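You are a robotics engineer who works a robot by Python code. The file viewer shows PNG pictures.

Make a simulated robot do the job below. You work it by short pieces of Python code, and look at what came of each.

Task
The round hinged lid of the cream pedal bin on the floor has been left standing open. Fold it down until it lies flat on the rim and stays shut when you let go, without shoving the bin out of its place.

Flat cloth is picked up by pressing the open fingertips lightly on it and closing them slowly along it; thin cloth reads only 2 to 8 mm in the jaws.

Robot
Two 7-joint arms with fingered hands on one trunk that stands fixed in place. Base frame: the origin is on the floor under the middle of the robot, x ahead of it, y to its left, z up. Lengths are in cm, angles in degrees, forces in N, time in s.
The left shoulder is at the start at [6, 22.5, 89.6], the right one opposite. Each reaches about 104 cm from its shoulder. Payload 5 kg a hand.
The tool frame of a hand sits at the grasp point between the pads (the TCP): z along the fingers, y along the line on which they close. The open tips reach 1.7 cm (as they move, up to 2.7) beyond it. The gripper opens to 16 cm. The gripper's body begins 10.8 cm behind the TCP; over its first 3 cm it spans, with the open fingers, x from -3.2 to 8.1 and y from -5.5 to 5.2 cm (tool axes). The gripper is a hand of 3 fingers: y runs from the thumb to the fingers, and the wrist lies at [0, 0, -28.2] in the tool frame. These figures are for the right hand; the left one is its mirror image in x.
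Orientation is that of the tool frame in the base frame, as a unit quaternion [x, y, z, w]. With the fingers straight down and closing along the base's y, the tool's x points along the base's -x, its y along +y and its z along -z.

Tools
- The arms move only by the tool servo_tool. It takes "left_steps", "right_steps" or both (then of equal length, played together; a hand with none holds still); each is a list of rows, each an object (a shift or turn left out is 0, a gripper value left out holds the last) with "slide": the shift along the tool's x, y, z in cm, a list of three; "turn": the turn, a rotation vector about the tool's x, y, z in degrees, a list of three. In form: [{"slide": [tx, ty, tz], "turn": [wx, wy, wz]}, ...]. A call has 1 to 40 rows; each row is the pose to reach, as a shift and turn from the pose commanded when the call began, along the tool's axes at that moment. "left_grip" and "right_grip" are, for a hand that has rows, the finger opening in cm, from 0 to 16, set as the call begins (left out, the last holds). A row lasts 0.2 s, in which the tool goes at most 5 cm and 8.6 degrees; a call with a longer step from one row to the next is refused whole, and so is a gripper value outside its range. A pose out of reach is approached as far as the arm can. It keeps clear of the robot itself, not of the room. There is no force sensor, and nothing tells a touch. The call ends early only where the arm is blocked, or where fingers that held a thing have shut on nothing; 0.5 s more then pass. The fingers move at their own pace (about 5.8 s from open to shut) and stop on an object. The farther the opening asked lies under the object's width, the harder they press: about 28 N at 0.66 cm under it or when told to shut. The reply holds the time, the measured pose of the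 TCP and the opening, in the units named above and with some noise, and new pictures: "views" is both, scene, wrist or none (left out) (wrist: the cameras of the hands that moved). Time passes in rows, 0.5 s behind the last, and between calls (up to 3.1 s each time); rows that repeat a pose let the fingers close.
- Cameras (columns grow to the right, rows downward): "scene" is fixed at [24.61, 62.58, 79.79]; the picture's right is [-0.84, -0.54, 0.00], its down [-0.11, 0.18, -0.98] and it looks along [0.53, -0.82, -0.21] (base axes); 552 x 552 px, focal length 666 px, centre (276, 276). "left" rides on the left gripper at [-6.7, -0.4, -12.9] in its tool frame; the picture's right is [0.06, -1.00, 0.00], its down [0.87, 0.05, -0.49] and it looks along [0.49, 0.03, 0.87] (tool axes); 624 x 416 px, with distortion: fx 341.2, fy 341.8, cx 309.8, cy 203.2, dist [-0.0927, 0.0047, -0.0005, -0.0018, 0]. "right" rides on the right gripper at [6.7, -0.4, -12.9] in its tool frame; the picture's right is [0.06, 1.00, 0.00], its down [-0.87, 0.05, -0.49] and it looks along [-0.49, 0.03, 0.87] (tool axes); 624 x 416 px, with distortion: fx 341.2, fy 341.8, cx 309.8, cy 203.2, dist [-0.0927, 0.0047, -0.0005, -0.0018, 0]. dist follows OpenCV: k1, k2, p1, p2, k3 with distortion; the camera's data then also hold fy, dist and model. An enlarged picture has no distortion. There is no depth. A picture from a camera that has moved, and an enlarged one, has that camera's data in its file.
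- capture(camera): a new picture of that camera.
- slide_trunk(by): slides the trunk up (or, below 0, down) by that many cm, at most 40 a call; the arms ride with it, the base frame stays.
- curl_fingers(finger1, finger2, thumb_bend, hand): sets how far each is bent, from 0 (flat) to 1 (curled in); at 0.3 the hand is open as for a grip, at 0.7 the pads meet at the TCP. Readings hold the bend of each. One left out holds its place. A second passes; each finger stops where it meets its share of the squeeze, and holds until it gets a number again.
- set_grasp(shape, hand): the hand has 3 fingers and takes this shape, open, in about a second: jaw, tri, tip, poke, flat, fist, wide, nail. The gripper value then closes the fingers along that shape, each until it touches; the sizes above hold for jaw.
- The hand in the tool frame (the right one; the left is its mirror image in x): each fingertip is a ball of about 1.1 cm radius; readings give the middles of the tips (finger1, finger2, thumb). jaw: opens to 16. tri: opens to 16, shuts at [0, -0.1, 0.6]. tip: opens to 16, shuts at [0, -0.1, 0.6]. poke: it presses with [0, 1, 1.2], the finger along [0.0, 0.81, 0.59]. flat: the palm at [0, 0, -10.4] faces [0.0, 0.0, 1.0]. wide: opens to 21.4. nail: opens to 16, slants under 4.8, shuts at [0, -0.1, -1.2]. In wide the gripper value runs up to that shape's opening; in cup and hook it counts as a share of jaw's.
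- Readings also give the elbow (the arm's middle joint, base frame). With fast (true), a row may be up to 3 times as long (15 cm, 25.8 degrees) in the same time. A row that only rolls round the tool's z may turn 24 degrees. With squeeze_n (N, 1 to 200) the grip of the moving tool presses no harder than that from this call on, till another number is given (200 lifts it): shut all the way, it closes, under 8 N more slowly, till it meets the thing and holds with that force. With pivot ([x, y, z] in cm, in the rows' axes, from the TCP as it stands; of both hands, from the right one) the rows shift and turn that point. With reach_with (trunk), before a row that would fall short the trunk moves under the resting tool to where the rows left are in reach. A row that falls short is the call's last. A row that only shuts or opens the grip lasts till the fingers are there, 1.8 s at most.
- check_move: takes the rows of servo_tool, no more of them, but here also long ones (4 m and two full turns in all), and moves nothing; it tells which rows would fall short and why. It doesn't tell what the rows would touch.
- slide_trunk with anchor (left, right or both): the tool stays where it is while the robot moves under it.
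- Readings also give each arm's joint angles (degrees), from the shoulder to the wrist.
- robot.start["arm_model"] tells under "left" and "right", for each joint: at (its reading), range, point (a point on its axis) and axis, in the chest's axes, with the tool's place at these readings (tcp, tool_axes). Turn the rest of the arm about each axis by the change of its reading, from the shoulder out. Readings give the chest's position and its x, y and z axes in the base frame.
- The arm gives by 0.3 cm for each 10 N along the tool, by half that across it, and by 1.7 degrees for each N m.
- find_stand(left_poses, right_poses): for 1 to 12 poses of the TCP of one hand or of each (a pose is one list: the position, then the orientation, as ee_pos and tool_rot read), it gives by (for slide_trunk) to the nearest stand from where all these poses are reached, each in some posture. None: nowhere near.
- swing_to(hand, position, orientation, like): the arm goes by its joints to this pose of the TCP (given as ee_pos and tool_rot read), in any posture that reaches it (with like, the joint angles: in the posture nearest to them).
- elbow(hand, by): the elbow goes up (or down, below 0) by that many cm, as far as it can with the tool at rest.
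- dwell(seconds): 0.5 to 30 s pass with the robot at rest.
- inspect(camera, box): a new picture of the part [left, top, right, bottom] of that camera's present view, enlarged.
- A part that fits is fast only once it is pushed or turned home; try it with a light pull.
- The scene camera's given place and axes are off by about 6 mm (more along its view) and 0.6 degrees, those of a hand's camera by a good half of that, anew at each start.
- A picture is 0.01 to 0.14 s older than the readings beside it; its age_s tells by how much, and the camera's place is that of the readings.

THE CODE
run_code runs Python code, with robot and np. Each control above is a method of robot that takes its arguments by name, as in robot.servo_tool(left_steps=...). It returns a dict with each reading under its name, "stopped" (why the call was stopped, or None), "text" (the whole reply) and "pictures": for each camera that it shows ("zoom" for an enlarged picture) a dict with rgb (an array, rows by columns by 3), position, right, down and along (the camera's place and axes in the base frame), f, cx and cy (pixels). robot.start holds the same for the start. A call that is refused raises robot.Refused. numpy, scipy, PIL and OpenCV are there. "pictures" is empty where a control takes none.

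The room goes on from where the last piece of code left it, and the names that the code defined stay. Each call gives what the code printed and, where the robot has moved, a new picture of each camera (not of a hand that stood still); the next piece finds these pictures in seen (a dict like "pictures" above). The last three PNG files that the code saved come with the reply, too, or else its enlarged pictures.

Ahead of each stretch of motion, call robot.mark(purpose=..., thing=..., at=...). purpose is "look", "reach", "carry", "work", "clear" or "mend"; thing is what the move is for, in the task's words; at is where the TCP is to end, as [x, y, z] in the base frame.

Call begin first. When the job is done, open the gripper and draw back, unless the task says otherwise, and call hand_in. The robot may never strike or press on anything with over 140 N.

Request:
begin()

```text
The code runs in /workdir/runs/start0.
t: 0.0
left_ee_pos: [71.81, 16.59, 79.68]
left_tool_rot: [0.0, 1.0, 0.0, 0.0]
left_opening: 15.99
left_shape: jaw
left_bend: [0.3, 0.3, 0.3]
left_fingertips: [[-1.55, 9.18, 0.65], [1.56, 9.1, 0.63], [0.04, -9.22, 0.61]]
left_joint angles: [-21.6, 49.6, -23.2, 62.9, -27.5, 85.6, 71.7]
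left_elbow: [37.14, 20.63, 115.1]
right_ee_pos: [67.08, -30.38, 79.39]
right_tool_rot: [0.0, 1.0, -0.001, 0.0]
right_opening: 15.98
right_shape: jaw
right_bend: [0.3, 0.3, 0.3]
right_fingertips: [[1.5, 9.0, 0.7], [-1.52, 8.99, 0.68], [0.07, -9.18, 0.46]]
right_joint angles: [-8.7, 37.4, -16.3, 76.5, -33.3, 78.0, -111.8]
right_elbow: [33.34, -29.96, 118.48]
trunk travel left (down, up): [-28.4, 30.6]
chest position: [0.06, 0.06, 89.59]
chest axes: [[1.0, 0.0, -0.0001], [0.0, 1.0, 0.0], [0.0001, 0.0, 1.0]]
at 0 s; pictures: scene, right, left
```

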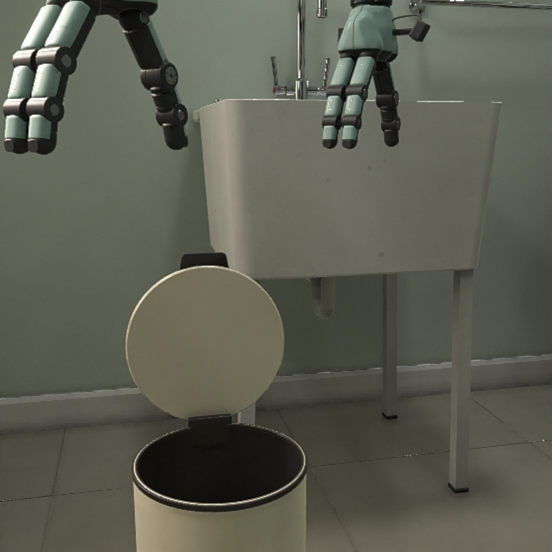

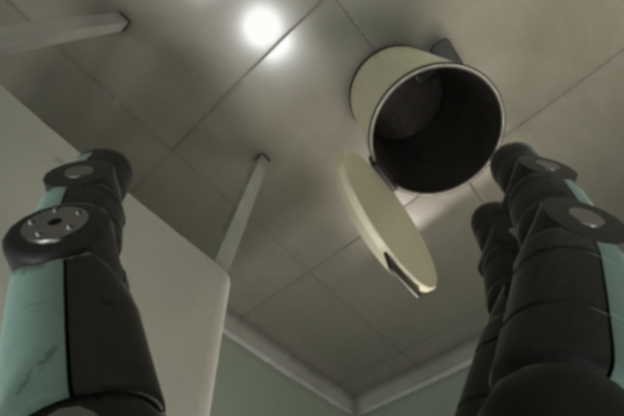

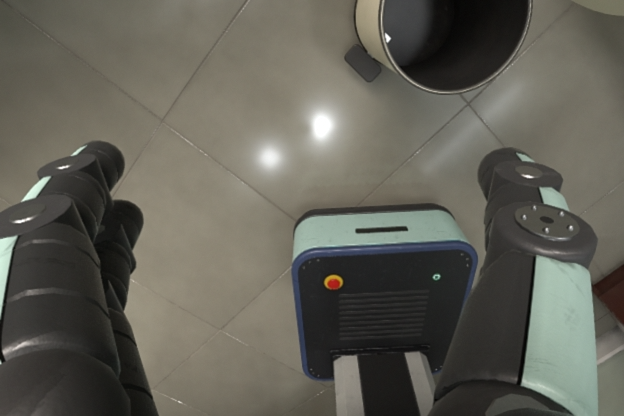

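```python
import json
from PIL import Image
print(robot.start.keys())
for k,v in robot.start['pictures'].items():
    print(k,{a:b for a,b in v.items() if a!='rgb'})
    Image.fromarray(v['rgb']).save(f'start_{k}.png')
print(robot.start['arm_model'])
z1=robot.inspect(camera='scene',box=[100,240,330,470])['pictures']['zoom']
z2=robot.inspect(camera='scene',box=[120,370,320,552])['pictures']['zoom']
z3=robot.inspect(camera='right',box=[290,20,550,310])['pictures']['zoom']
for i,z in enumerate([z1,z2,z3]):
    print({a:b for a,b in z.items() if a!='rgb'},z['rgb'].shape)
    Image.fromarray(z['rgb']).save(f'z{i+1}.png')
```

```text
dict_keys(['stopped', 'text', 't', 'left_ee_pos', 'left_tool_rot', 'left_opening', 'left_shape', 'left_bend', 'left_fingertips', 'left_joint angles', 'left_elbow', 'right_ee_pos', 'right_tool_rot', 'right_opening', 'right_shape', 'right_bend', 'right_fingertips', 'right_joint angles', 'right_elbow', 'trunk travel left (down, up)', 'chest position', 'chest axes', 'pictures', 'arm_model'])
scene {'position': array([24.61, 62.58, 79.79]), 'right': array([-0.8434, -0.5373,  0.    ]), 'down': array([-0.1123,  0.1763, -0.9779]), 'along': array([ 0.5254, -0.8248, -0.2091]), 'f': 666.3, 'cx': 276.0, 'cy': 276.0, 'age_s': 0.107}
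right {'position': array([ 60.39, -30.84,  92.3 ]), 'right': array([-6.29e-02,  9.98e-01,  2.00e-04]), 'down': array([0.8687, 0.0547, 0.4923]), 'along': array([ 0.4913,  0.0312, -0.8704]), 'f': 341.2, 'cx': 309.8, 'cy': 203.2, 'fy': 341.8, 'dist': array([-0.0927,  0.0047, -0.0005, -0.0018,  0.    ]), 'model': 'radial', 'age_s': 0.042}
left {'position': array([78.49, 16.1 , 92.8 ]), 'right': array([-6.230e-02, -9.981e-01,  5.000e-04]), 'down': array([-0.8692,  0.0545,  0.4916]), 'along': array([-0.4907,  0.0302, -0.8709]), 'f': 341.2, 'cx': 309.8, 'cy': 203.2, 'fy': 341.8, 'dist': array([-0.0927,  0.0047, -0.0005, -0.0018,  0.    ]), 'model': 'radial', 'age_s': 0.035}
{'left': {'at': [-21.59, 49.56, -23.21, 62.87, -27.46, 85.58, 71.74], 'range': [[-129.0, 129.0], [-84.0, 118.0], [-147.0, 147.0], [2.0, 147.0], [-164.0, 164.0], [-164.0, 164.0], [-172.0, 172.0]], 'point': [[5.99, 16.63, -16.03], [5.99, 22.49, 0.01], [14.51, 22.0, 8.51], [37.13, 20.46, 25.59], [49.03, 19.26, 25.81], [71.74, 16.64, 18.41], [71.74, 16.64, 11.41]], 'axis': [[-0.0001, 0.3429, 0.9394], [0.368, 0.8734, -0.3188], [-0.7076, 0.0406, -0.7055], [0.1006, 0.994, -0.0436], [-0.9452, 0.1091, 0.3078], [-0.2714, 0.8224, 0.5], [-0.0001, 0.0001, 1.0]], 'slides': [False, False, False, False, False, False, False], 'tcp': [71.74, 16.64, -9.76], 'tool_axes': [[-1.0, 0.0, -0.0001], [0.0, 1.0, -0.0001], [0.0001, -0.0001, -1.0]]}, 'right': {'at': [-8.71, 37.38, -16.32, 76.54, -33.26, 78.04, -111.84], 'range': [[-129.0, 129.0], [-84.0, 118.0], [-147.0, 147.0], [2.0, 147.0], [-164.0, 164.0], [-164.0, 164.0], [-172.0, 172.0]], 'point': [[5.99, -16.62, -16.03], [5.99, -22.48, 0.01], [13.22, -24.72, 9.39], [33.19, -29.77, 28.92], [45.07, -30.48, 27.83], [67.04, -30.42, 18.1], [67.04, -30.42, 11.1]], 'axis': [[0.0001, 0.3429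, -0.9394], [-0.1515, 0.9285, 0.3389], [0.6, -0.1861, 0.7781], [0.0753, 0.9814, 0.1766], [0.9143, 0.0028, -0.4051], [0.3228, 0.8032, -0.5007], [0.0006, -0.0009, -1.0]], 'slides': [False, False, False, False, False, False, False], 'tcp': [67.06, -30.44, -10.08], 'tool_axes': [[-1.0, 0.0005, -0.0006], [0.0005, 1.0, -0.0009], [0.0006, -0.0009, -1.0]]}}
{'position': array([24.61, 62.58, 79.79]), 'right': array([-0.8434, -0.5373,  0.    ]), 'down': array([-0.1123,  0.1763, -0.9779]), 'along': array([ 0.5254, -0.8248, -0.2091]), 'f': 1599.1, 'cx': 422.4, 'cy': 86.4, 'age_s': 0.107} (552, 552, 3)
{'position': array([24.61, 62.58, 79.79]), 'right': array([-0.8434, -0.5373,  0.    ]), 'down': array([-0.1123,  0.1763, -0.9779]), 'along': array([ 0.5254, -0.8248, -0.2091]), 'f': 1838.9, 'cx': 430.6, 'cy': -209.8, 'age_s': 0.107} (552, 552, 3)
{'position': array([ 60.39, -30.84,  92.3 ]), 'right': array([-6.29e-02,  9.98e-01,  2.00e-04]), 'down': array([0.8687, 0.0547, 0.4923]), 'along': array([ 0.4913,  0.0312, -0.8704]), 'f': 450.3, 'cx': 151.6, 'cy': 263.3, 'age_s': 0.042} (414, 624, 3)
at 0 s; pictures: z1.png, z2.png, z3.png
```

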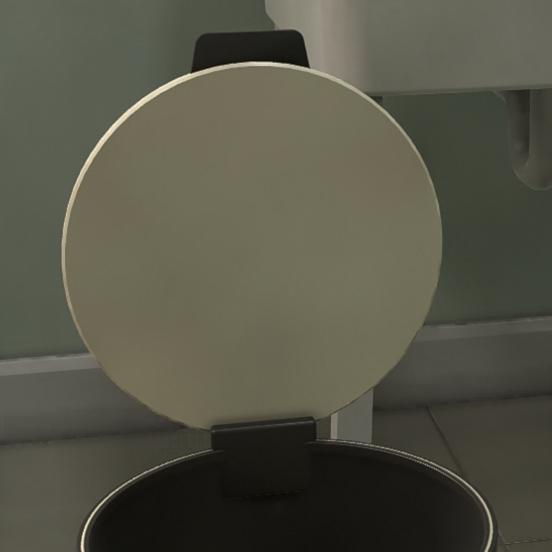

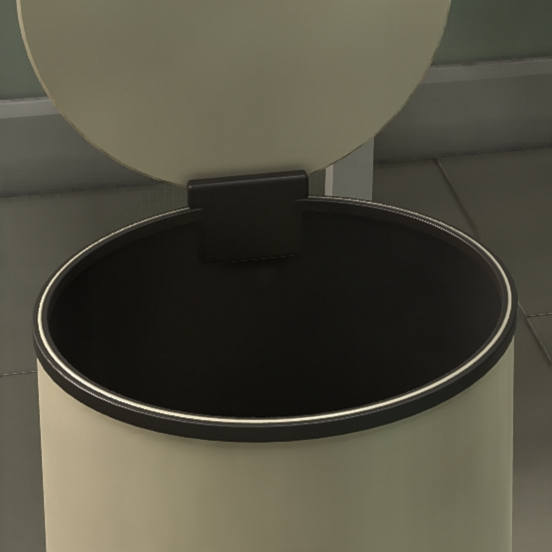

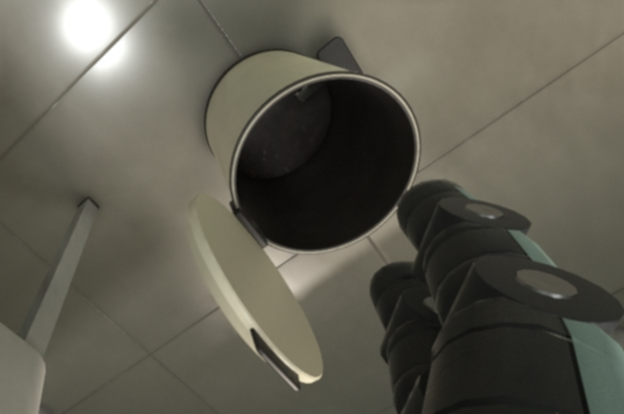

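```python
z4=robot.inspect(camera='right',box=[325,135,455,310])['pictures']['zoom']
z5=robot.inspect(camera='left',box=[330,0,624,130])['pictures']['zoom']
z6=robot.inspect(camera='right',box=[350,45,520,205])['pictures']['zoom']
for i,z in enumerate([z4,z5,z6]):
    print({a:b for a,b in z.items() if a!='rgb'},z['rgb'].shape)
    Image.fromarray(z['rgb']).resize((z['rgb'].shape[1]*2,z['rgb'].shape[0]*2),Image.LANCZOS).save(f'z{i+4}.png')
```

```text
{'position': array([ 60.39, -30.84,  92.3 ]), 'right': array([-6.29e-02,  9.98e-01,  2.00e-04]), 'down': array([0.8687, 0.0547, 0.4923]), 'along': array([ 0.4913,  0.0312, -0.8704]), 'f': 787.0, 'cx': 121.8, 'cy': 160.5, 'age_s': 0.042} (414, 624, 3)
{'position': array([78.49, 16.1 , 92.8 ]), 'right': array([-6.230e-02, -9.981e-01,  5.000e-04]), 'down': array([-0.8692,  0.0545,  0.4916]), 'along': array([-0.4907,  0.0302, -0.8709]), 'f': 613.0, 'cx': -36.6, 'cy': 454.2, 'age_s': 0.035} (414, 624, 3)
{'position': array([ 60.39, -30.84,  92.3 ]), 'right': array([-6.29e-02,  9.98e-01,  2.00e-04]), 'down': array([0.8687, 0.0547, 0.4923]), 'along': array([ 0.4913,  0.0312, -0.8704]), 'f': 829.2, 'cx': -10.1, 'cy': 409.1, 'age_s': 0.042} (414, 624, 3)
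at 0 s; pictures: z4.png, z5.png, z6.png
```

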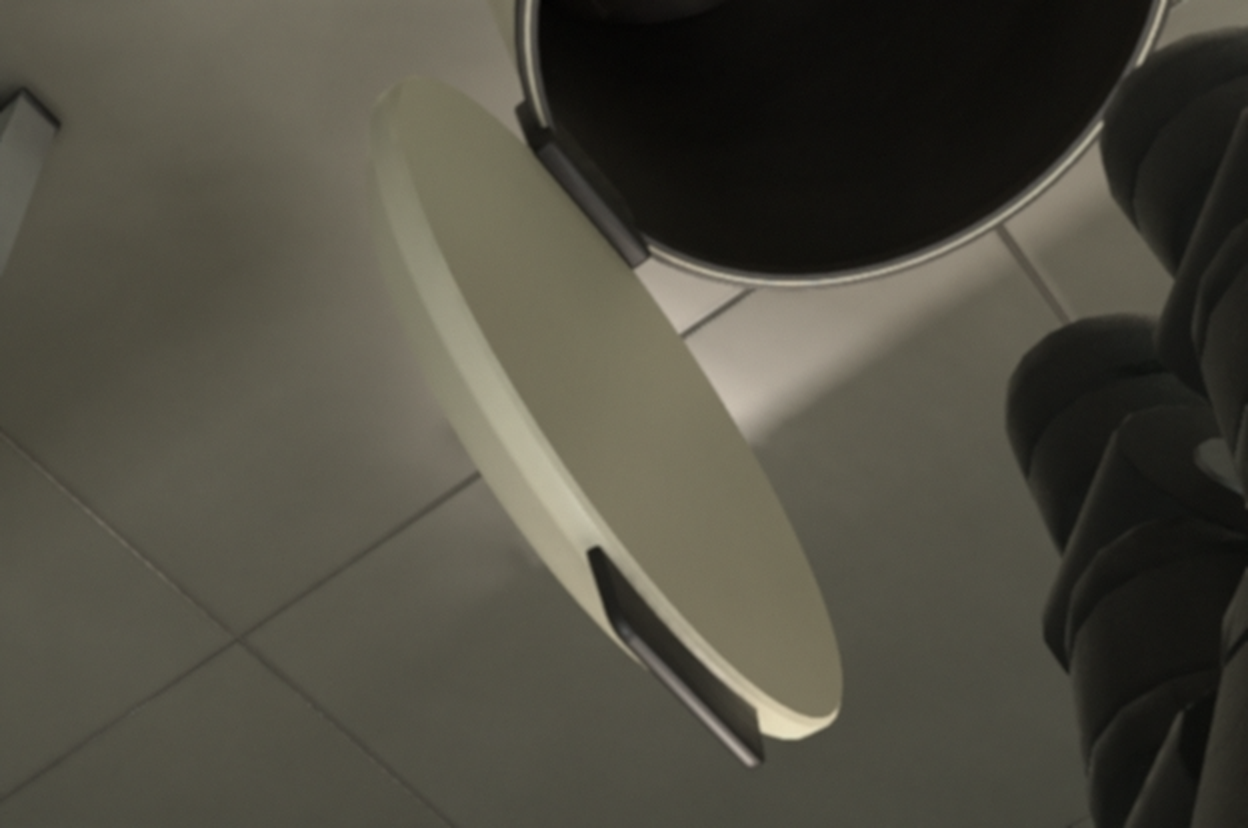

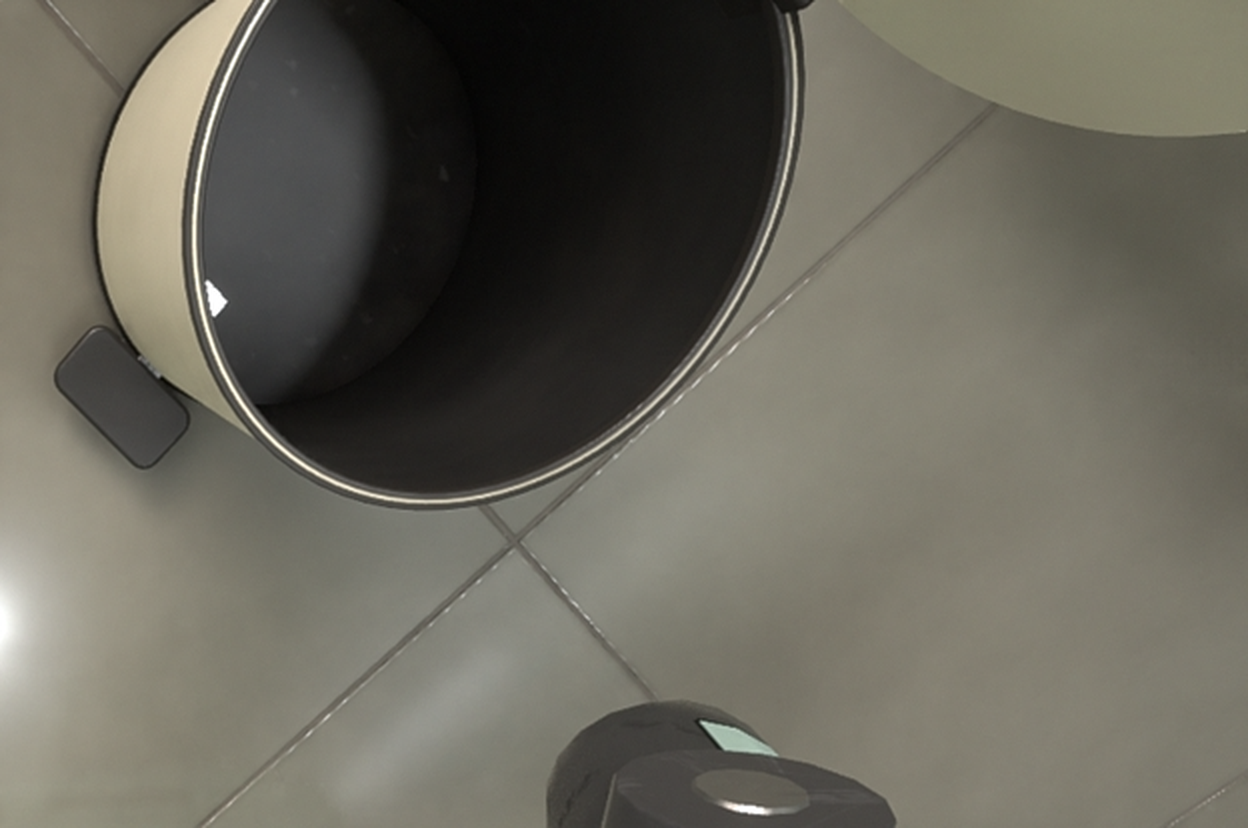

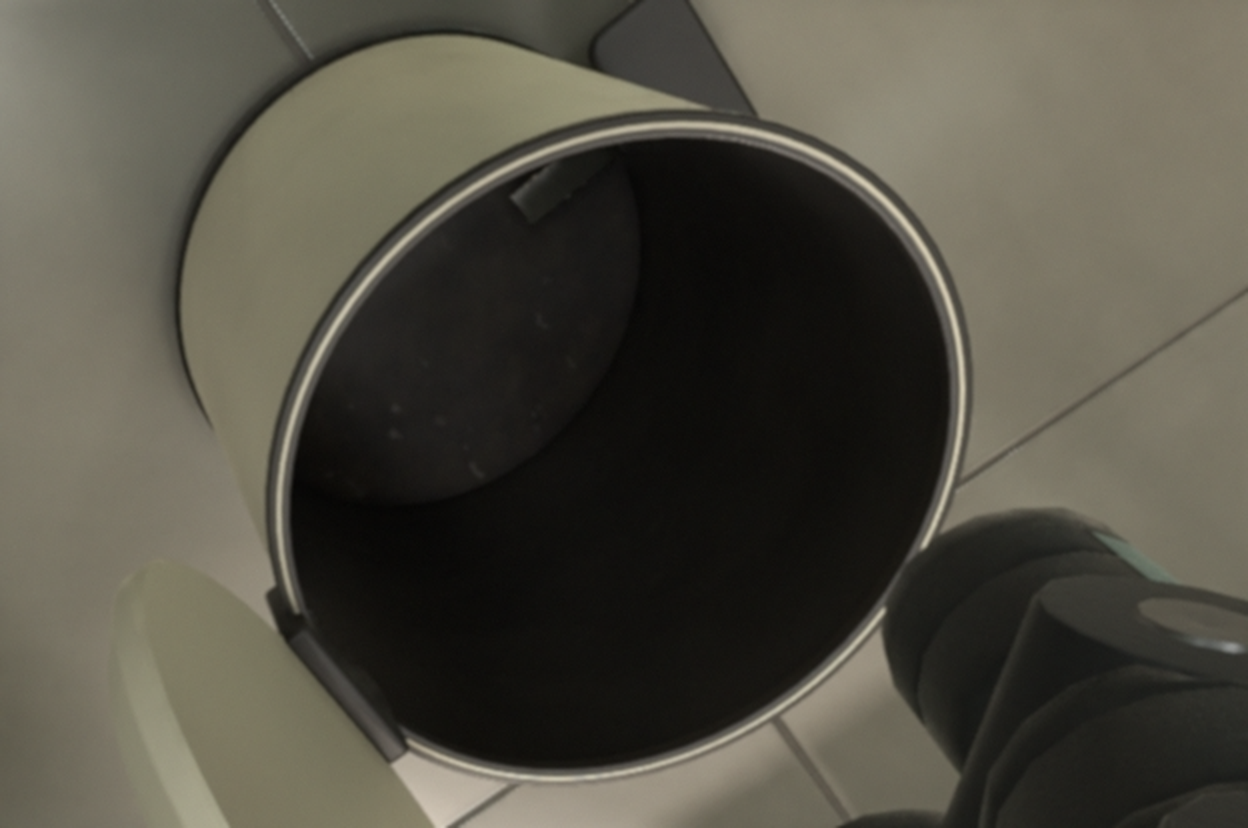

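```python
from scipy.optimize import least_squares
from scipy.spatial.transform import Rotation as R
import cv2
def ray(c,u,v):
    if 'dist' in c:
        K=np.array([[c['f'],0,c['cx']],[0,c.get('fy',c['f']),c['cy']],[0,0,1]])
        x,y=cv2.undistortPoints(np.array([[[u,v]]],float),K,np.array(c['dist']))[0,0]
    else:
        x=(u-c['cx'])/c['f'];y=(v-c['cy'])/c['f']
    d=c['along']+x*c['right']+y*c['down']
    return np.array(c['position']),d/np.linalg.norm(d)
def proj(c,P):
    P=np.atleast_2d(P)-c['position']
    X=np.stack([P@c['right'],P@c['down'],P@c['along']],1)
    if 'dist' in c:
        K=np.array([[c['f'],0,c['cx']],[0,c.get('fy',c['f']),c['cy']],[0,0,1]])
        return cv2.projectPoints(X,np.zeros(3),np.zeros(3),K,np.array(c['dist']))[0][:,0]
    return np.stack([c['cx']+c['f']*X[:,0]/X[:,2],c['cy']+c['f']*X[:,1]/X[:,2]],1)
def tri(*obs):
    A=np.zeros((3,3));b=np.zeros(3);rs=[]
    for c,u,v in obs:
        o,d=ray(c,u,v);M=np.eye(3)-np.outer(d,d);A+=M;b+=M@o;rs.append((o,M))
    p=np.linalg.solve(A,b)
    return p,[round(float(np.linalg.norm(M@(p-o))),2) for o,M in rs]
def onz(c,u,v,z):
    o,d=ray(c,u,v);return o+d*(z-o[2])/d[2]
rim=[(z2,p) for p in [(40,320),(60,362),(130,404),(250,421),(380,405),(470,367),(510,300),(480,250),(400,213),(150,220),(80,256)]]
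rim+=[(z5,(a/2,b/2)) for a,b in [(258,10),(210,120),(194,230),(215,360),(290,457),(420,501),(560,466),(680,378),(760,245),(795,100)]]
rim+=[(z6,(a/2,b/2)) for a,b in [(280,510),(312,370),(400,245),(520,165),(680,126),(820,158),(920,250),(960,390),(935,515),(850,650),(700,750),(560,776),(450,760)]]
def res(p):
    return [np.linalg.norm(onz(c,u,v,p[2])[:2]-p[:2])-p[3] for c,(u,v) in rim]
s=least_squares(res,[75,-8,35,11]);print(s.x,np.round(s.fun,2))
rimfit=s.x
print('hinge L',tri((z2,190,182),(z4,643/2,262/2)))
print('hinge R',tri((z2,306,172),(z4,542/2,148/2)))
print('tab L',tri((z1,199,34),(z4,757/2,764/2)))
print('tab R',tri((z1,300,31),(z4,620/2,626/2)))
print('tab base L',tri((z1,191,73),(z4,757/2,708/2)))
print('tab base R',tri((z1,309,67),(z4,598/2,547/2)))
lid=[(z1,p) for p in [(66,260),(80,190),(130,115),(200,74),(260,66),(330,81),(400,135),(435,200),(441,260),(420,335),(370,392),(150,410),(95,355)]]
lid+=[(z4,(a/2,b/2)) for a,b in [(420,78),(480,105),(680,335),(750,445),(810,570),(840,680),(820,716),(770,698),(620,540),(520,400),(440,250),(405,150)]]
lid+=[(z5,(a/2,b/2)) for a,b in [(840,2),(910,58),(1000,105),(1100,131),(1200,136)]]
def lidres(p):
    c0=p[:3];az,el=np.radians(p[3:5]);n=np.array([np.cos(az)*np.cos(el),np.sin(az)*np.cos(el),np.sin(el)])
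    a=np.cross([0,0,1],n);a/=np.linalg.norm(a);b=np.cross(n,a)
    t=np.linspace(0,2*np.pi,2000);P=c0+p[5]*(np.outer(np.cos(t),a)+np.outer(np.sin(t),b))
    out=[]
    for c,(u,v) in lid:
        o,d=ray(c,u,v);Q=P-o;D=np.linalg.norm(Q-np.outer(Q@d,d),axis=1)
        X=o+d*((c0-o)@n)/(d@n)
        out.append(D.min()*np.sign(np.linalg.norm(X-c0)-p[5]))
    return out
s=least_squares(lidres,[85,-20,48,135,10,12],diff_step=1e-3);print(s.x,np.round(s.fun,2));lidfit=s.x
print('pedal',onz(z5,122/2,397/2,2))
```

```text
[77.88172201 -6.84372301 34.49896018 11.9746787 ] [ 0.25  0.14  0.1  -0.16 -0.25 -0.12 -0.26 -0.4  -0.47  0.15  0.17 -0.15
 -0.14 -0.11  0.12  0.2   0.25  0.2   0.36  0.12  0.11  0.01  0.06  0.11
  0.03  0.06  0.02 -0.04 -0.04 -0.09  0.01 -0.04 -0.16 -0.04]
hinge L (array([ 88.71936566, -12.79733678,  35.84244141]), [0.2, 0.2])
hinge R (array([ 84.06218339, -17.63643649,  35.770869  ]), [0.2, 0.2])
tab L (array([ 90.83546077, -14.99558566,  61.45849463]), [0.23, 0.23])
tab R (array([ 86.23906772, -19.58348662,  61.46334048]), [0.16, 0.16])
tab base L (array([ 91.01149593, -14.27614994,  59.04035453]), [0.19, 0.19])
tab base R (array([ 85.63791962, -19.76438098,  59.08464303]), [0.21, 0.21])
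[ 87.33284683 -16.03818988  47.14075068 134.39958718   4.51574136
  12.33797447] [ 0.02 -0.03  0.15  0.21  0.09 -0.05 -0.25 -0.17 -0.13 -0.03 -0.12  0.04
 -0.03  0.07 -0.13 -0.05  0.04 -0.01 -0.05 -0.23 -0.11 -0.05  0.09  0.14
  0.17 -0.04  0.03  0.13  0.21  0.31]
pedal [66.83907094  3.31840332  2.        ]
at 0 s; pictures: none, as the robot has not moved
```

```python
za=robot.inspect(camera='scene',box=[0,0,200,170])['pictures']['zoom']
zb=robot.inspect(camera='right',box=[370,235,445,305])['pictures']['zoom']
zc=robot.inspect(camera='scene',box=[160,225,252,317])['pictures']['zoom']
for n,z in zip('abc',[za,zb,zc]):
    Image.fromarray(z['rgb']).resize((z['rgb'].shape[1]*2,z['rgb'].shape[0]*2),Image.LANCZOS).save(f'z{n}.png')
az=np.radians(134.6);F=np.array([np.cos(az),np.sin(az),0]);U=np.array([0,0,1.]);A=np.cross(U,F)
C=np.array([77.88,-6.84,0]);H=C-12.34*F+34.83*U
print(F,A,H)
def er(t):t=np.radians(t);return np.cos(t)*F+np.sin(t)*U
def en(t):t=np.radians(t);return -np.sin(t)*F+np.cos(t)*U
def lidc(P,t):P=np.array(P)-H;return np.round([P@er(t),P@en(t),P@A],2)
for P in [[90.835,-14.996,61.458],[86.239,-19.583,61.463],[91.01,-14.276,59.04],[85.638,-19.764,59.085]]:print(lidc(P,94.5))
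def ori(phi,psi,sgn=1):
    z=-(np.cos(np.radians(psi))*er(phi)+np.sin(np.radians(psi))*A);y=sgn*en(phi);x=np.cross(y,z)
    return R.from_matrix(np.stack([x,y,z],1))
AM=robot.start['arm_model']
def fk(h,q,chest=np.array([0.06,0.06,89.59])):
    m=AM[h];Rm=np.eye(3);t=np.zeros(3);pts=[]
    for i in range(7):
        p=np.array(m['point'][i]);a=np.array(m['axis'][i]);a=a/np.linalg.norm(a)
        pts.append(Rm@p+t+chest)
        Ri=R.from_rotvec(a*np.radians(q[i]-m['at'][i])).as_matrix()
        t=t+Rm@(p-Ri@p);Rm=Rm@Ri
    return Rm@np.array(m['tcp'])+t+chest,Rm@np.array(m['tool_axes']).T,np.array(pts)
def rows_from(p0,r0,poses):
    return [{'slide':r0.inv().apply(p-p0).tolist(),'turn':np.degrees((r0.inv()*r).as_rotvec()).tolist()} for p,r in poses]
S=robot.start
for h,phi0,psi in [('right',94.5,35),('right',75,15),('right',65,0),('left',45,0),('left',50,15)]:
  for sgn in (1,-1):
    p0=np.array(S[h+'_ee_pos']);r0=R.from_quat(S[h+'_tool_rot'])
    poses=[(H+31*er(94.5),ori(phi0,psi,sgn))]+[(H+26.4*er(t)+0.6*en(t),ori(min(phi0,t+10*(1-t/94.5)),psi,sgn)) for t in np.linspace(94.5,0,9)]
    print(h,phi0,psi,sgn,robot.check_move(**{h+'_steps':rows_from(p0,r0,poses)})['text'])
```

```text
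[-0.70215305  0.71202605  0.        ] [-0.71202605 -0.70215305  0.        ] [ 86.54456867 -15.62640141  34.83      ]
[26.75  0.47 -3.5 ]
[26.76  0.51  3.  ]
[24.31  0.27 -4.13]
[24.36  0.4   3.55]
right 94.5 35 1 every row is in reach
right fingertips at the last pose, as now bent (base frame): [[70.1, 3.4, 44.5], [69.5, 0.4, 44.2], [67.4, 4.2, 26.4]]
right 94.5 35 -1 every row is in reach
right fingertips at the last pose, as now bent (base frame): [[67.3, 2.7, 26.4], [67.9, 5.6, 26.7], [69.6, 1.9, 44.5]]
right 75 15 1 right hand would fall short: row 10 (row 10: joint 2 at its end (1 is at the shoulder); short by 1.9 cm and 4.0 degrees; the last pose is in reach with the trunk moved by -5.0 cm; with reach_with the robot looks for a place from which the rows are in reach)
right fingertips at the last pose, as now bent (base frame): [[70.5, 3.0, 44.4], [69.0, 0.4, 44.2], [67.3, 4.1, 26.4]]
right 75 15 -1 right hand would fall short: row 10 (row 10: joint 2 at its end (1 is at the shoulder); short by 2.2 cm and 4.0 degrees; the last pose is in reach with the trunk moved by -5.0 cm; with reach_with the robot looks for a place from which the rows are in reach)
right fingertips at the last pose, as now bent (base frame): [[66.8, 2.6, 26.5], [68.3, 5.2, 26.6], [69.6, 1.8, 44.5]]
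right 65 0 1 right hand would fall short: row 5, 6, 7, 8, 9, 10 (row 5: the arm would meet the other arm; short by 0.8 cm and 0.0 degrees; the last pose is in reach with the trunk moved by -20.0 cm; with reach_with the robot looks for a place from which the rows are in reach)
right fingertips at the last pose, as now bent (base frame): [[70.7, 2.6, 44.3], [68.5, 0.5, 44.3], [67.3, 4.0, 26.4]]
right 65 0 -1 right hand would fall short: row 6, 7, 8, 9, 10 (row 6: the arm would meet the other arm; short by 5.5 cm and 10.0 degrees; the last pose is in reach with the trunk moved by -20.0 cm; with reach_with the robot looks for a place from which the rows are in reach)
right fingertips at the last pose, as now bent (base frame): [[66.4, 2.7, 26.6], [68.5, 4.8, 26.6], [69.5, 1.7, 44.5]]
left 45 0 1 every row is in reach
left fingertips at the last pose, as now bent (base frame): [[68.4, 0.6, 44.4], [70.5, 2.7, 44.4], [67.2, 4.0, 26.4]]
left 45 0 -1 every row is in reach
left fingertips at the last pose, as now bent (base frame): [[68.3, 5.0, 26.5], [66.2, 2.9, 26.5], [69.4, 1.7, 44.5]]
left 50 15 1 every row is in reach
left fingertips at the last pose, as now bent (base frame): [[68.8, 0.5, 44.3], [70.3, 3.1, 44.5], [67.3, 4.1, 26.4]]
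left 50 15 -1 every row is in reach
left fingertips at the last pose, as now bent (base frame): [[68.1, 5.3, 26.5], [66.6, 2.7, 26.4], [69.5, 1.8, 44.5]]
at 0 s; pictures: scene, za.png, zb.png, zc.png
```

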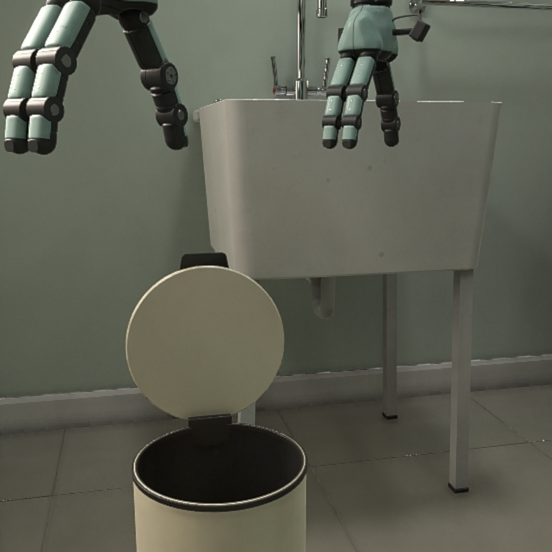

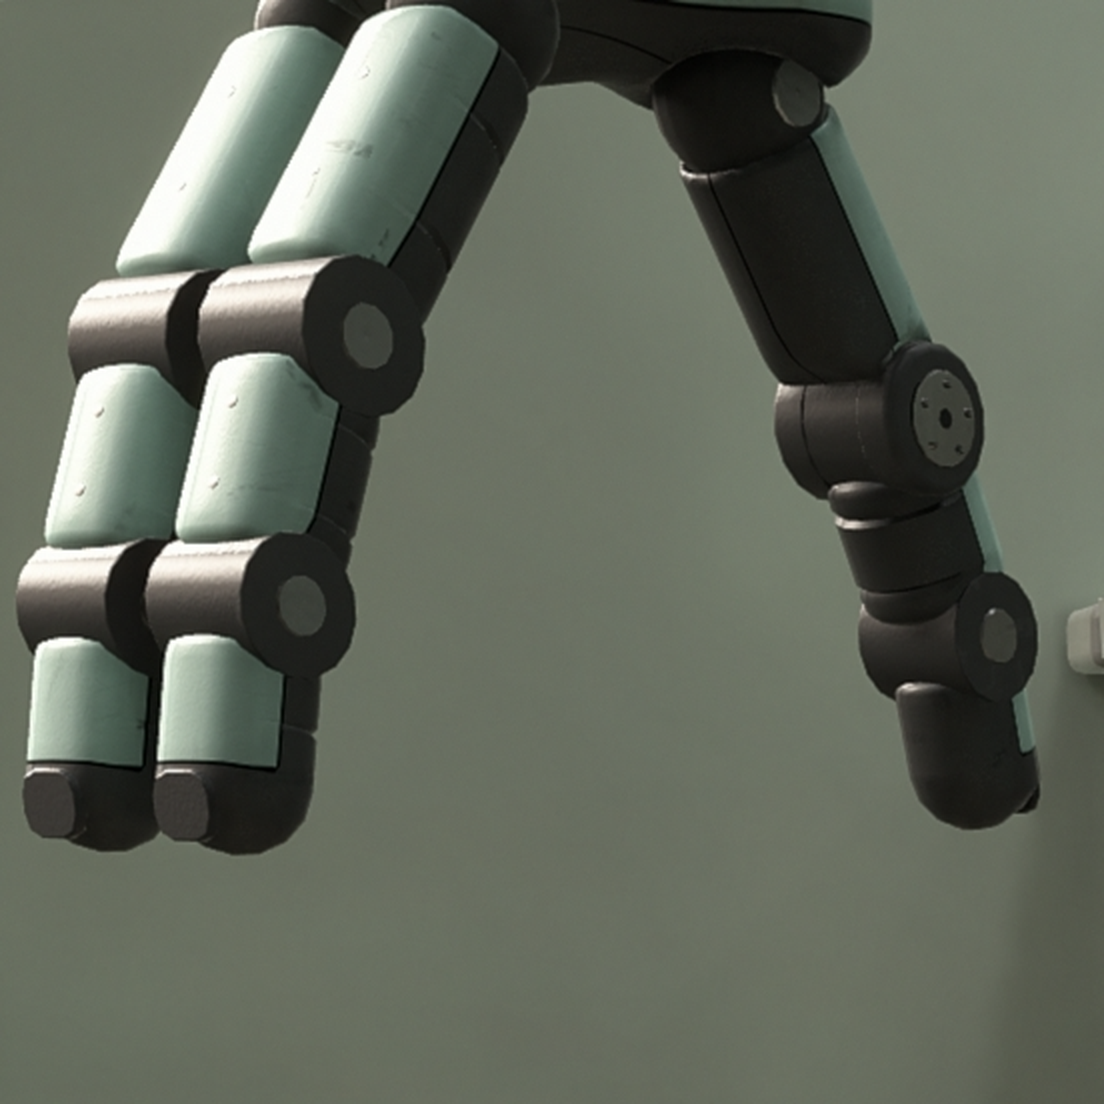

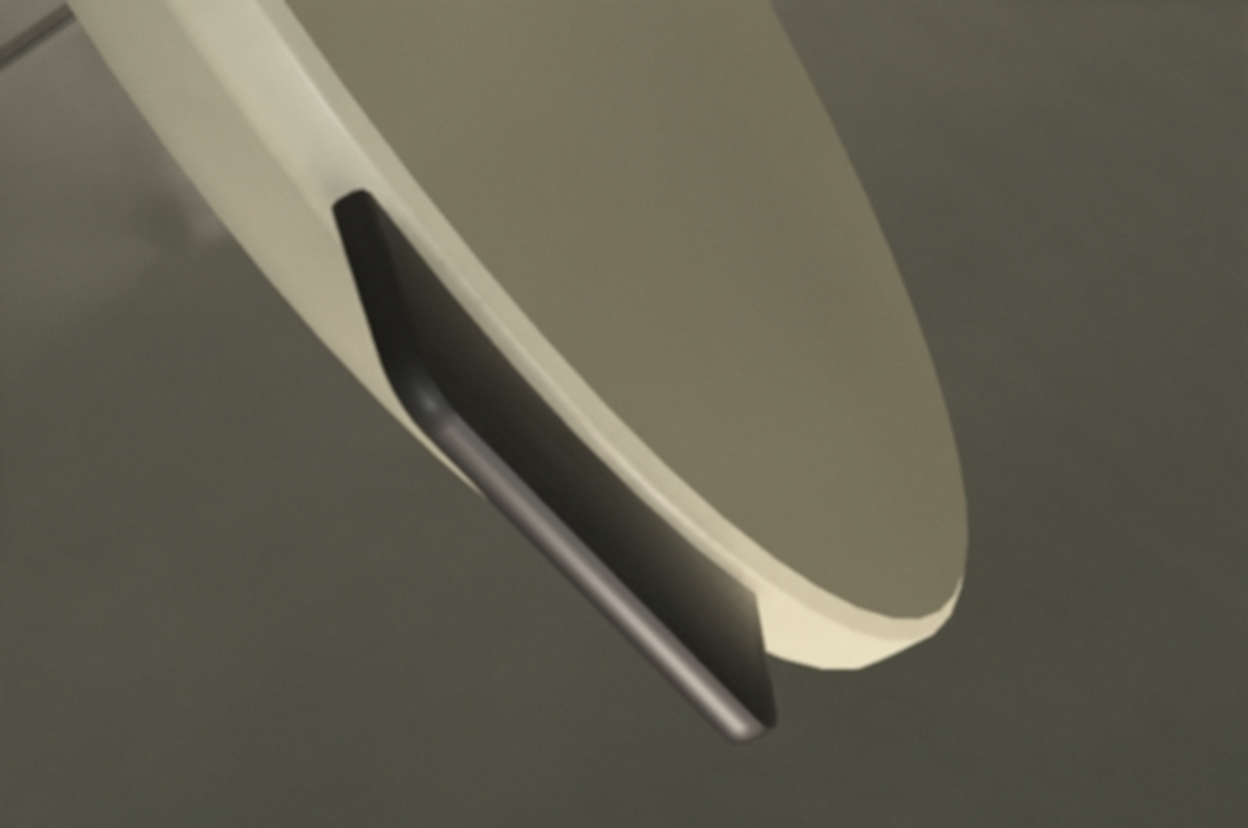

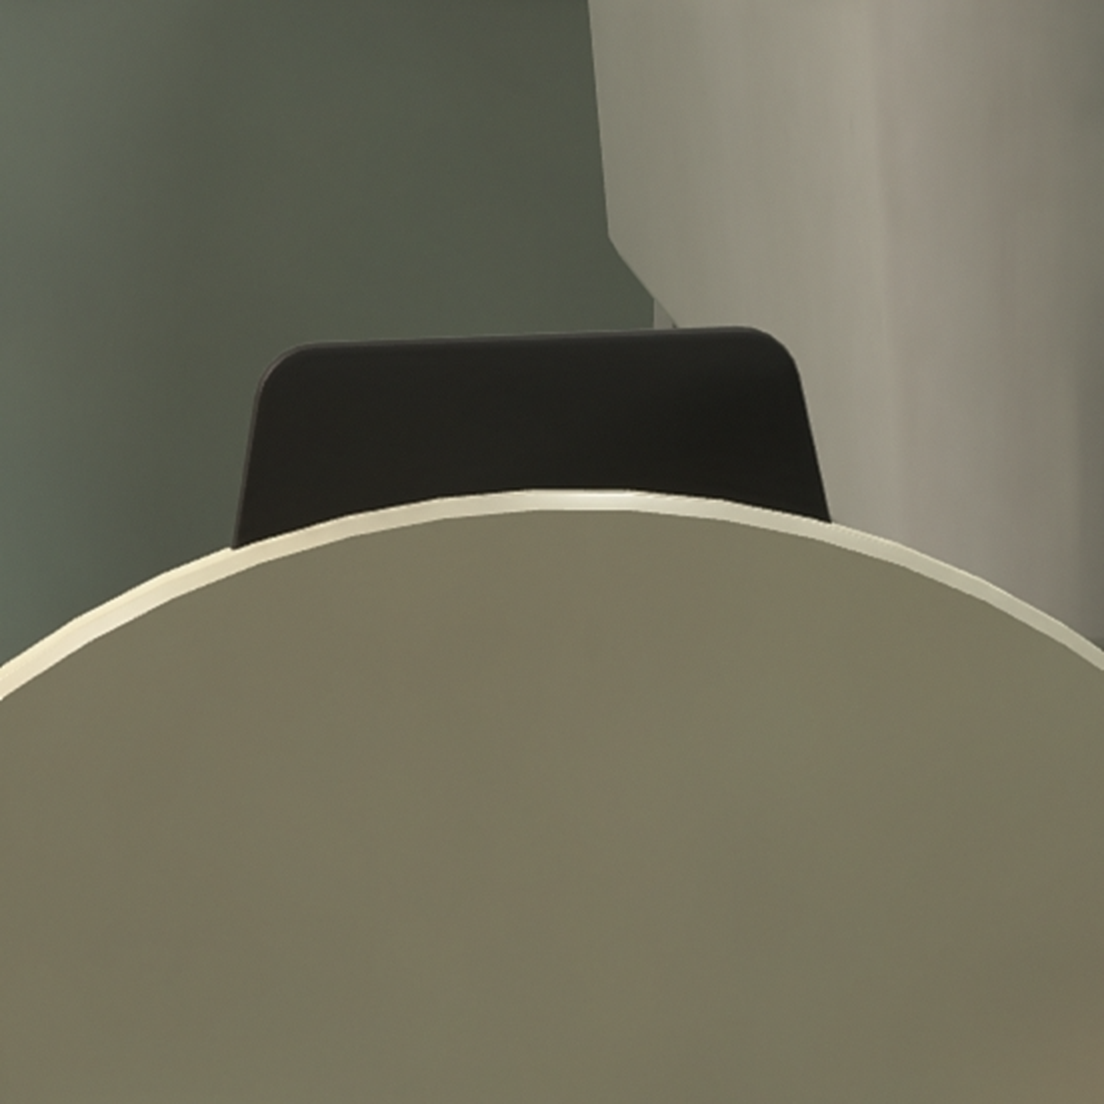

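```python
sc=S['pictures']['scene'];rc=S['pictures']['right']
print('sink leg feet',onz(rc,262,158,0),onz(rc,124,20,0),onz(sc,458,490,0))
print('sink lower corner',tri((sc,245,279),(rc,228,277)))
p0=np.array(S['right_ee_pos']);r0=R.from_quat(S['right_tool_rot'])
for phi0,phi1,psi0,psi1 in [(88,10,22,22),(88,12,20,24),(90,10,22,26),(88,15,18,20),(90,8,25,28)]:
    poses=[(H+31.5*er(94.5),ori(phi0,psi0))]+[(H+26.6*er(94.5*(1-u))+0.5*en(94.5*(1-u)),ori(phi0+(phi1-phi0)*u,psi0+(psi1-psi0)*u)) for u in np.linspace(0,1,14)]
    pe,re_=poses[-1]
    poses+=[(pe+re_.apply([0,0,-4]),re_),(pe+re_.apply([0,0,-9])+5*U,re_)]
    print(phi0,phi1,psi0,psi1,robot.check_move(right_steps=rows_from(p0,r0,poses))['text'])
    print('  wrist dist',[round(float(np.linalg.norm(p+r.apply([0,0,-28.2])-[6,-22.5,89.6])),1) for p,r in poses])
```

```text
sink leg feet [ 9.83620148e+01 -4.23016129e+01  1.42108547e-14] [ 63.16908709 -76.93502684   0.        ] [ 64.10353784 -76.95757033   0.        ]
sink lower corner (array([ 97.6218571 , -41.26460706,  51.89399086]), [0.31, 0.31])
88 10 22 22 right hand would fall short: row 15, 16 (row 15: joint 2 at its end (1 is at the shoulder); short by 1.1 cm and 2.0 degrees; another posture of the arm reaches the last pose; with reach_with the robot looks for a place from which the rows are in reach)
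right fingertips at the last pose, as now bent (base frame): [[62.1, 6.8, 50.7], [60.8, 4.0, 50.5], [59.1, 7.7, 32.7]]
  wrist dist [74.2, 74.2, 70.0, 66.1, 62.7, 59.9, 57.8, 56.6, 56.3, 57.0, 58.6, 60.9, 64.0, 67.6, 71.7, 70.3, 65.4]
88 12 20 24 right hand would fall short: row 15 (row 15: joint 2 at its end (1 is at the shoulder); short by 0.4 cm and 1.0 degrees; another posture of the arm reaches the last pose; with reach_with the robot looks for a place from which the rows are in reach)
right fingertips at the last pose, as now bent (base frame): [[62.1, 6.2, 50.9], [61.0, 3.5, 50.7], [58.8, 7.6, 33.0]]
  wrist dist [74.8, 74.9, 70.6, 66.6, 63.2, 60.3, 58.1, 56.7, 56.3, 56.8, 58.1, 60.3, 63.2, 66.6, 70.5, 68.9, 63.7]
90 10 22 26 right hand would fall short: row 15, 16 (row 15: joint 2 at its end (1 is at the shoulder); short by 0.7 cm and 1.0 degrees; another posture of the arm reaches the last pose; with reach_with the robot looks for a place from which the rows are in reach)
right fingertips at the last pose, as now bent (base frame): [[61.7, 6.3, 50.7], [60.7, 3.4, 50.5], [58.8, 7.2, 32.7]]
  wrist dist [74.8, 74.9, 70.5, 66.4, 62.8, 59.7, 57.5, 56.1, 55.6, 56.1, 57.6, 59.9, 62.9, 66.5, 70.5, 68.9, 63.7]
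88 15 18 20 every row is in reach
right fingertips at the last pose, as now bent (base frame): [[62.9, 6.3, 51.3], [61.6, 3.6, 51.0], [58.7, 8.4, 33.6]]
  wrist dist [75.5, 75.5, 71.4, 67.5, 64.2, 61.3, 59.2, 57.9, 57.4, 57.8, 59.0, 61.1, 63.8, 67.0, 70.8, 69.2, 64.3]
90 8 25 28 right hand would fall short: row 15, 16 (row 15: joint 2 at its end (1 is at the shoulder); short by 1.0 cm and 2.0 degrees; another posture of the arm reaches the last pose; with reach_with the robot looks for a place from which the rows are in reach)
right fingertips at the last pose, as now bent (base frame): [[61.3, 6.3, 50.5], [60.4, 3.4, 50.3], [58.9, 6.7, 32.4]]
  wrist dist [73.9, 74.0, 69.5, 65.4, 61.8, 58.8, 56.5, 55.2, 54.8, 55.5, 57.1, 59.5, 62.7, 66.4, 70.5, 69.0, 63.7]
at 0 s; pictures: scene
```

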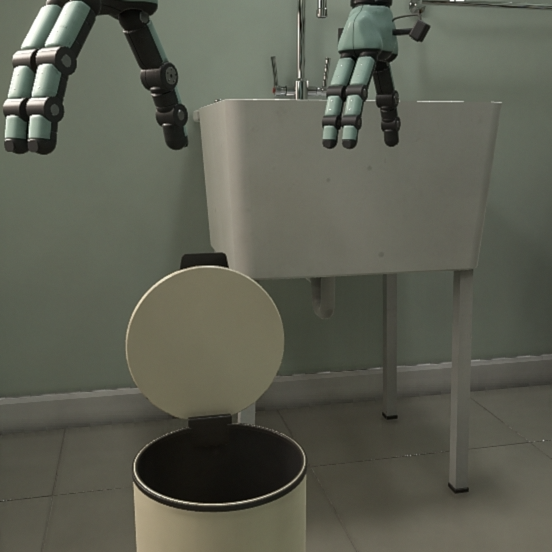

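```python
from scipy.spatial.transform import Slerp
def sm(u):return u*u*(3-2*u)
PSI=22;PHI0=88;PHI1=18
rg=ori(PHI0,PSI)
pg=H+26.65*er(94.5)+0.5*en(94.5)
pre=pg+rg.apply([0,0,-4.5])
N=26
sl=Slerp([0,1],R.concatenate([r0,rg]))
c1=p0+0.4*(pre-p0)*[1,1,0.2];c2=pre+rg.apply([0,0,-7])
def bez(u,a,b,c,d):return (1-u)**3*a+3*u*(1-u)**2*b+3*u*u*(1-u)*c+u**3*d
app=[(bez(sm(u),p0,c1,c2,pre),sl(sm(u))) for u in np.arange(1,N+1)/N]
arc=[(H+26.6*er(94.5*(1-u))+0.5*en(94.5*(1-u)),ori(PHI0+(PHI1-PHI0)*u,PSI)) for u in np.linspace(0,1,14)]
t=robot.check_move(right_steps=rows_from(p0,r0,app+arc))['text'];print(t,pre)
if t.startswith('every'):
    robot.mark(purpose='reach',thing='lid of the pedal bin',at=pg.round(1).tolist())
    o=robot.servo_tool(right_steps=rows_from(p0,r0,app),right_grip=3.0)
    print(o['text']);cur=app[-1]
```

```text
every row is in reach
right fingertips at the last pose, as now bent (base frame): [[71.1, 2.4, 44.0], [69.8, -0.3, 43.6], [66.3, 5.1, 26.5]] [ 87.06019384 -18.55007768  65.52840307]
t: 5.7
left_ee_pos: [71.82, 16.59, 79.67]
left_tool_rot: [0.0, 1.0, 0.0, 0.0]
left_opening: 15.99
left_shape: jaw
left_bend: [0.3, 0.3, 0.3]
left_fingertips: [[-1.55, 9.18, 0.65], [1.56, 9.1, 0.63], [0.04, -9.22, 0.61]]
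left_joint angles: [-21.6, 49.6, -23.2, 62.8, -27.5, 85.6, 71.7]
left_elbow: [37.34, 20.31, 115.0]
right_ee_pos: [87.08, -18.68, 65.6]
right_tool_rot: [0.907, 0.375, 0.185, -0.055]
right_opening: 2.97
right_shape: jaw
right_bend: [0.62, 0.62, 0.63]
right_fingertips: [[1.57, 2.56, 0.61], [-1.46, 2.59, 0.54], [0.0, -2.72, 0.54]]
right_joint angles: [-7.9, 69.3, -27.9, 44.0, 8.6, 62.7, 13.8]
right_elbow: [44.68, -22.64, 101.31]
right joints allow a turn about the tool's z of: [180.0, -200.0]
trunk travel left (down, up): [-28.4, 30.6]
chest position: [0.06, 0.06, 89.59]
chest axes: [[1.0, 0.0, -0.0001], [0.0, 1.0, -0.0001], [0.0001, 0.0001, 1.0]]
at 6 s; pictures: scene, right
```

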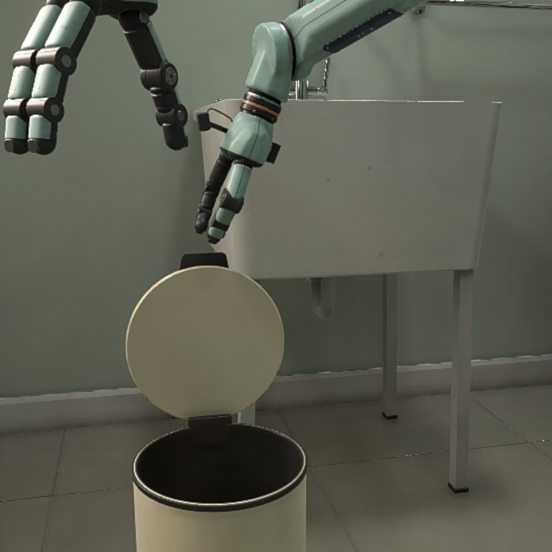

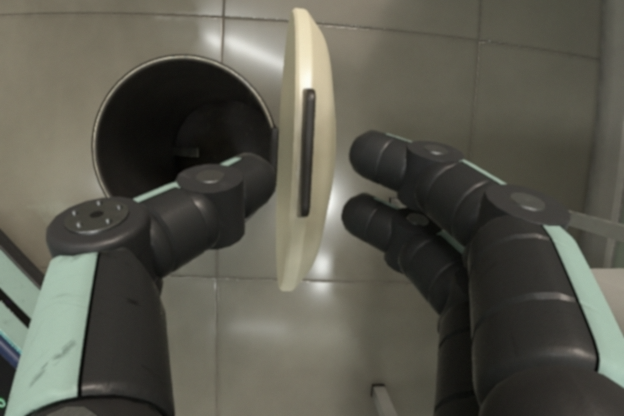

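```python
from PIL import ImageDraw
def L(r,n,a,t):return H+r*er(t)+n*en(t)+a*A
def overlay(c,name,t,o,k=2):
    im=Image.fromarray(c['rgb']).resize((c['rgb'].shape[1]*k,c['rgb'].shape[0]*k),Image.LANCZOS);d=ImageDraw.Draw(im)
    def pts(P,col,r=1.2):
        for u,v in proj(c,np.array(P))*k:d.ellipse([u-r,v-r,u+r,v+r],fill=col)
    ts=np.linspace(0,2*np.pi,60)
    pts([[rimfit[0]+rimfit[3]*np.cos(a),rimfit[1]+rimfit[3]*np.sin(a),rimfit[2]] for a in ts],'red')
    pts([L(12.34+12.34*np.cos(a),0,12.34*np.sin(a),t) for a in ts],'cyan')
    pts([L(26.85,0.5,a,t) for a in np.linspace(-3.4,2.9,8)],'yellow',2)
    p=np.array(o['right_ee_pos']);r=R.from_quat(o['right_tool_rot'])
    for ft in o['right_fingertips']:
        P=p+r.apply(ft);u,v=proj(c,P)[0]*k;rr=1.1*c['f']*k/((P-c['position'])@c['along'])
        d.ellipse([u-rr,v-rr,u+rr,v+rr],outline='lime')
    im.save(name)
y1=robot.inspect(camera='right',box=[80,0,420,300])['pictures']['zoom']
y2=robot.inspect(camera='scene',box=[160,195,252,287])['pictures']['zoom']
y3=robot.inspect(camera='right',box=[220,80,420,250])['pictures']['zoom']
overlay(y1,'y1.png',94.5,o);overlay(y2,'y2.png',94.5,o);overlay(y3,'y3.png',94.5,o)
```

```text
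at 6 s; pictures: y1.png, y2.png, y3.png
```

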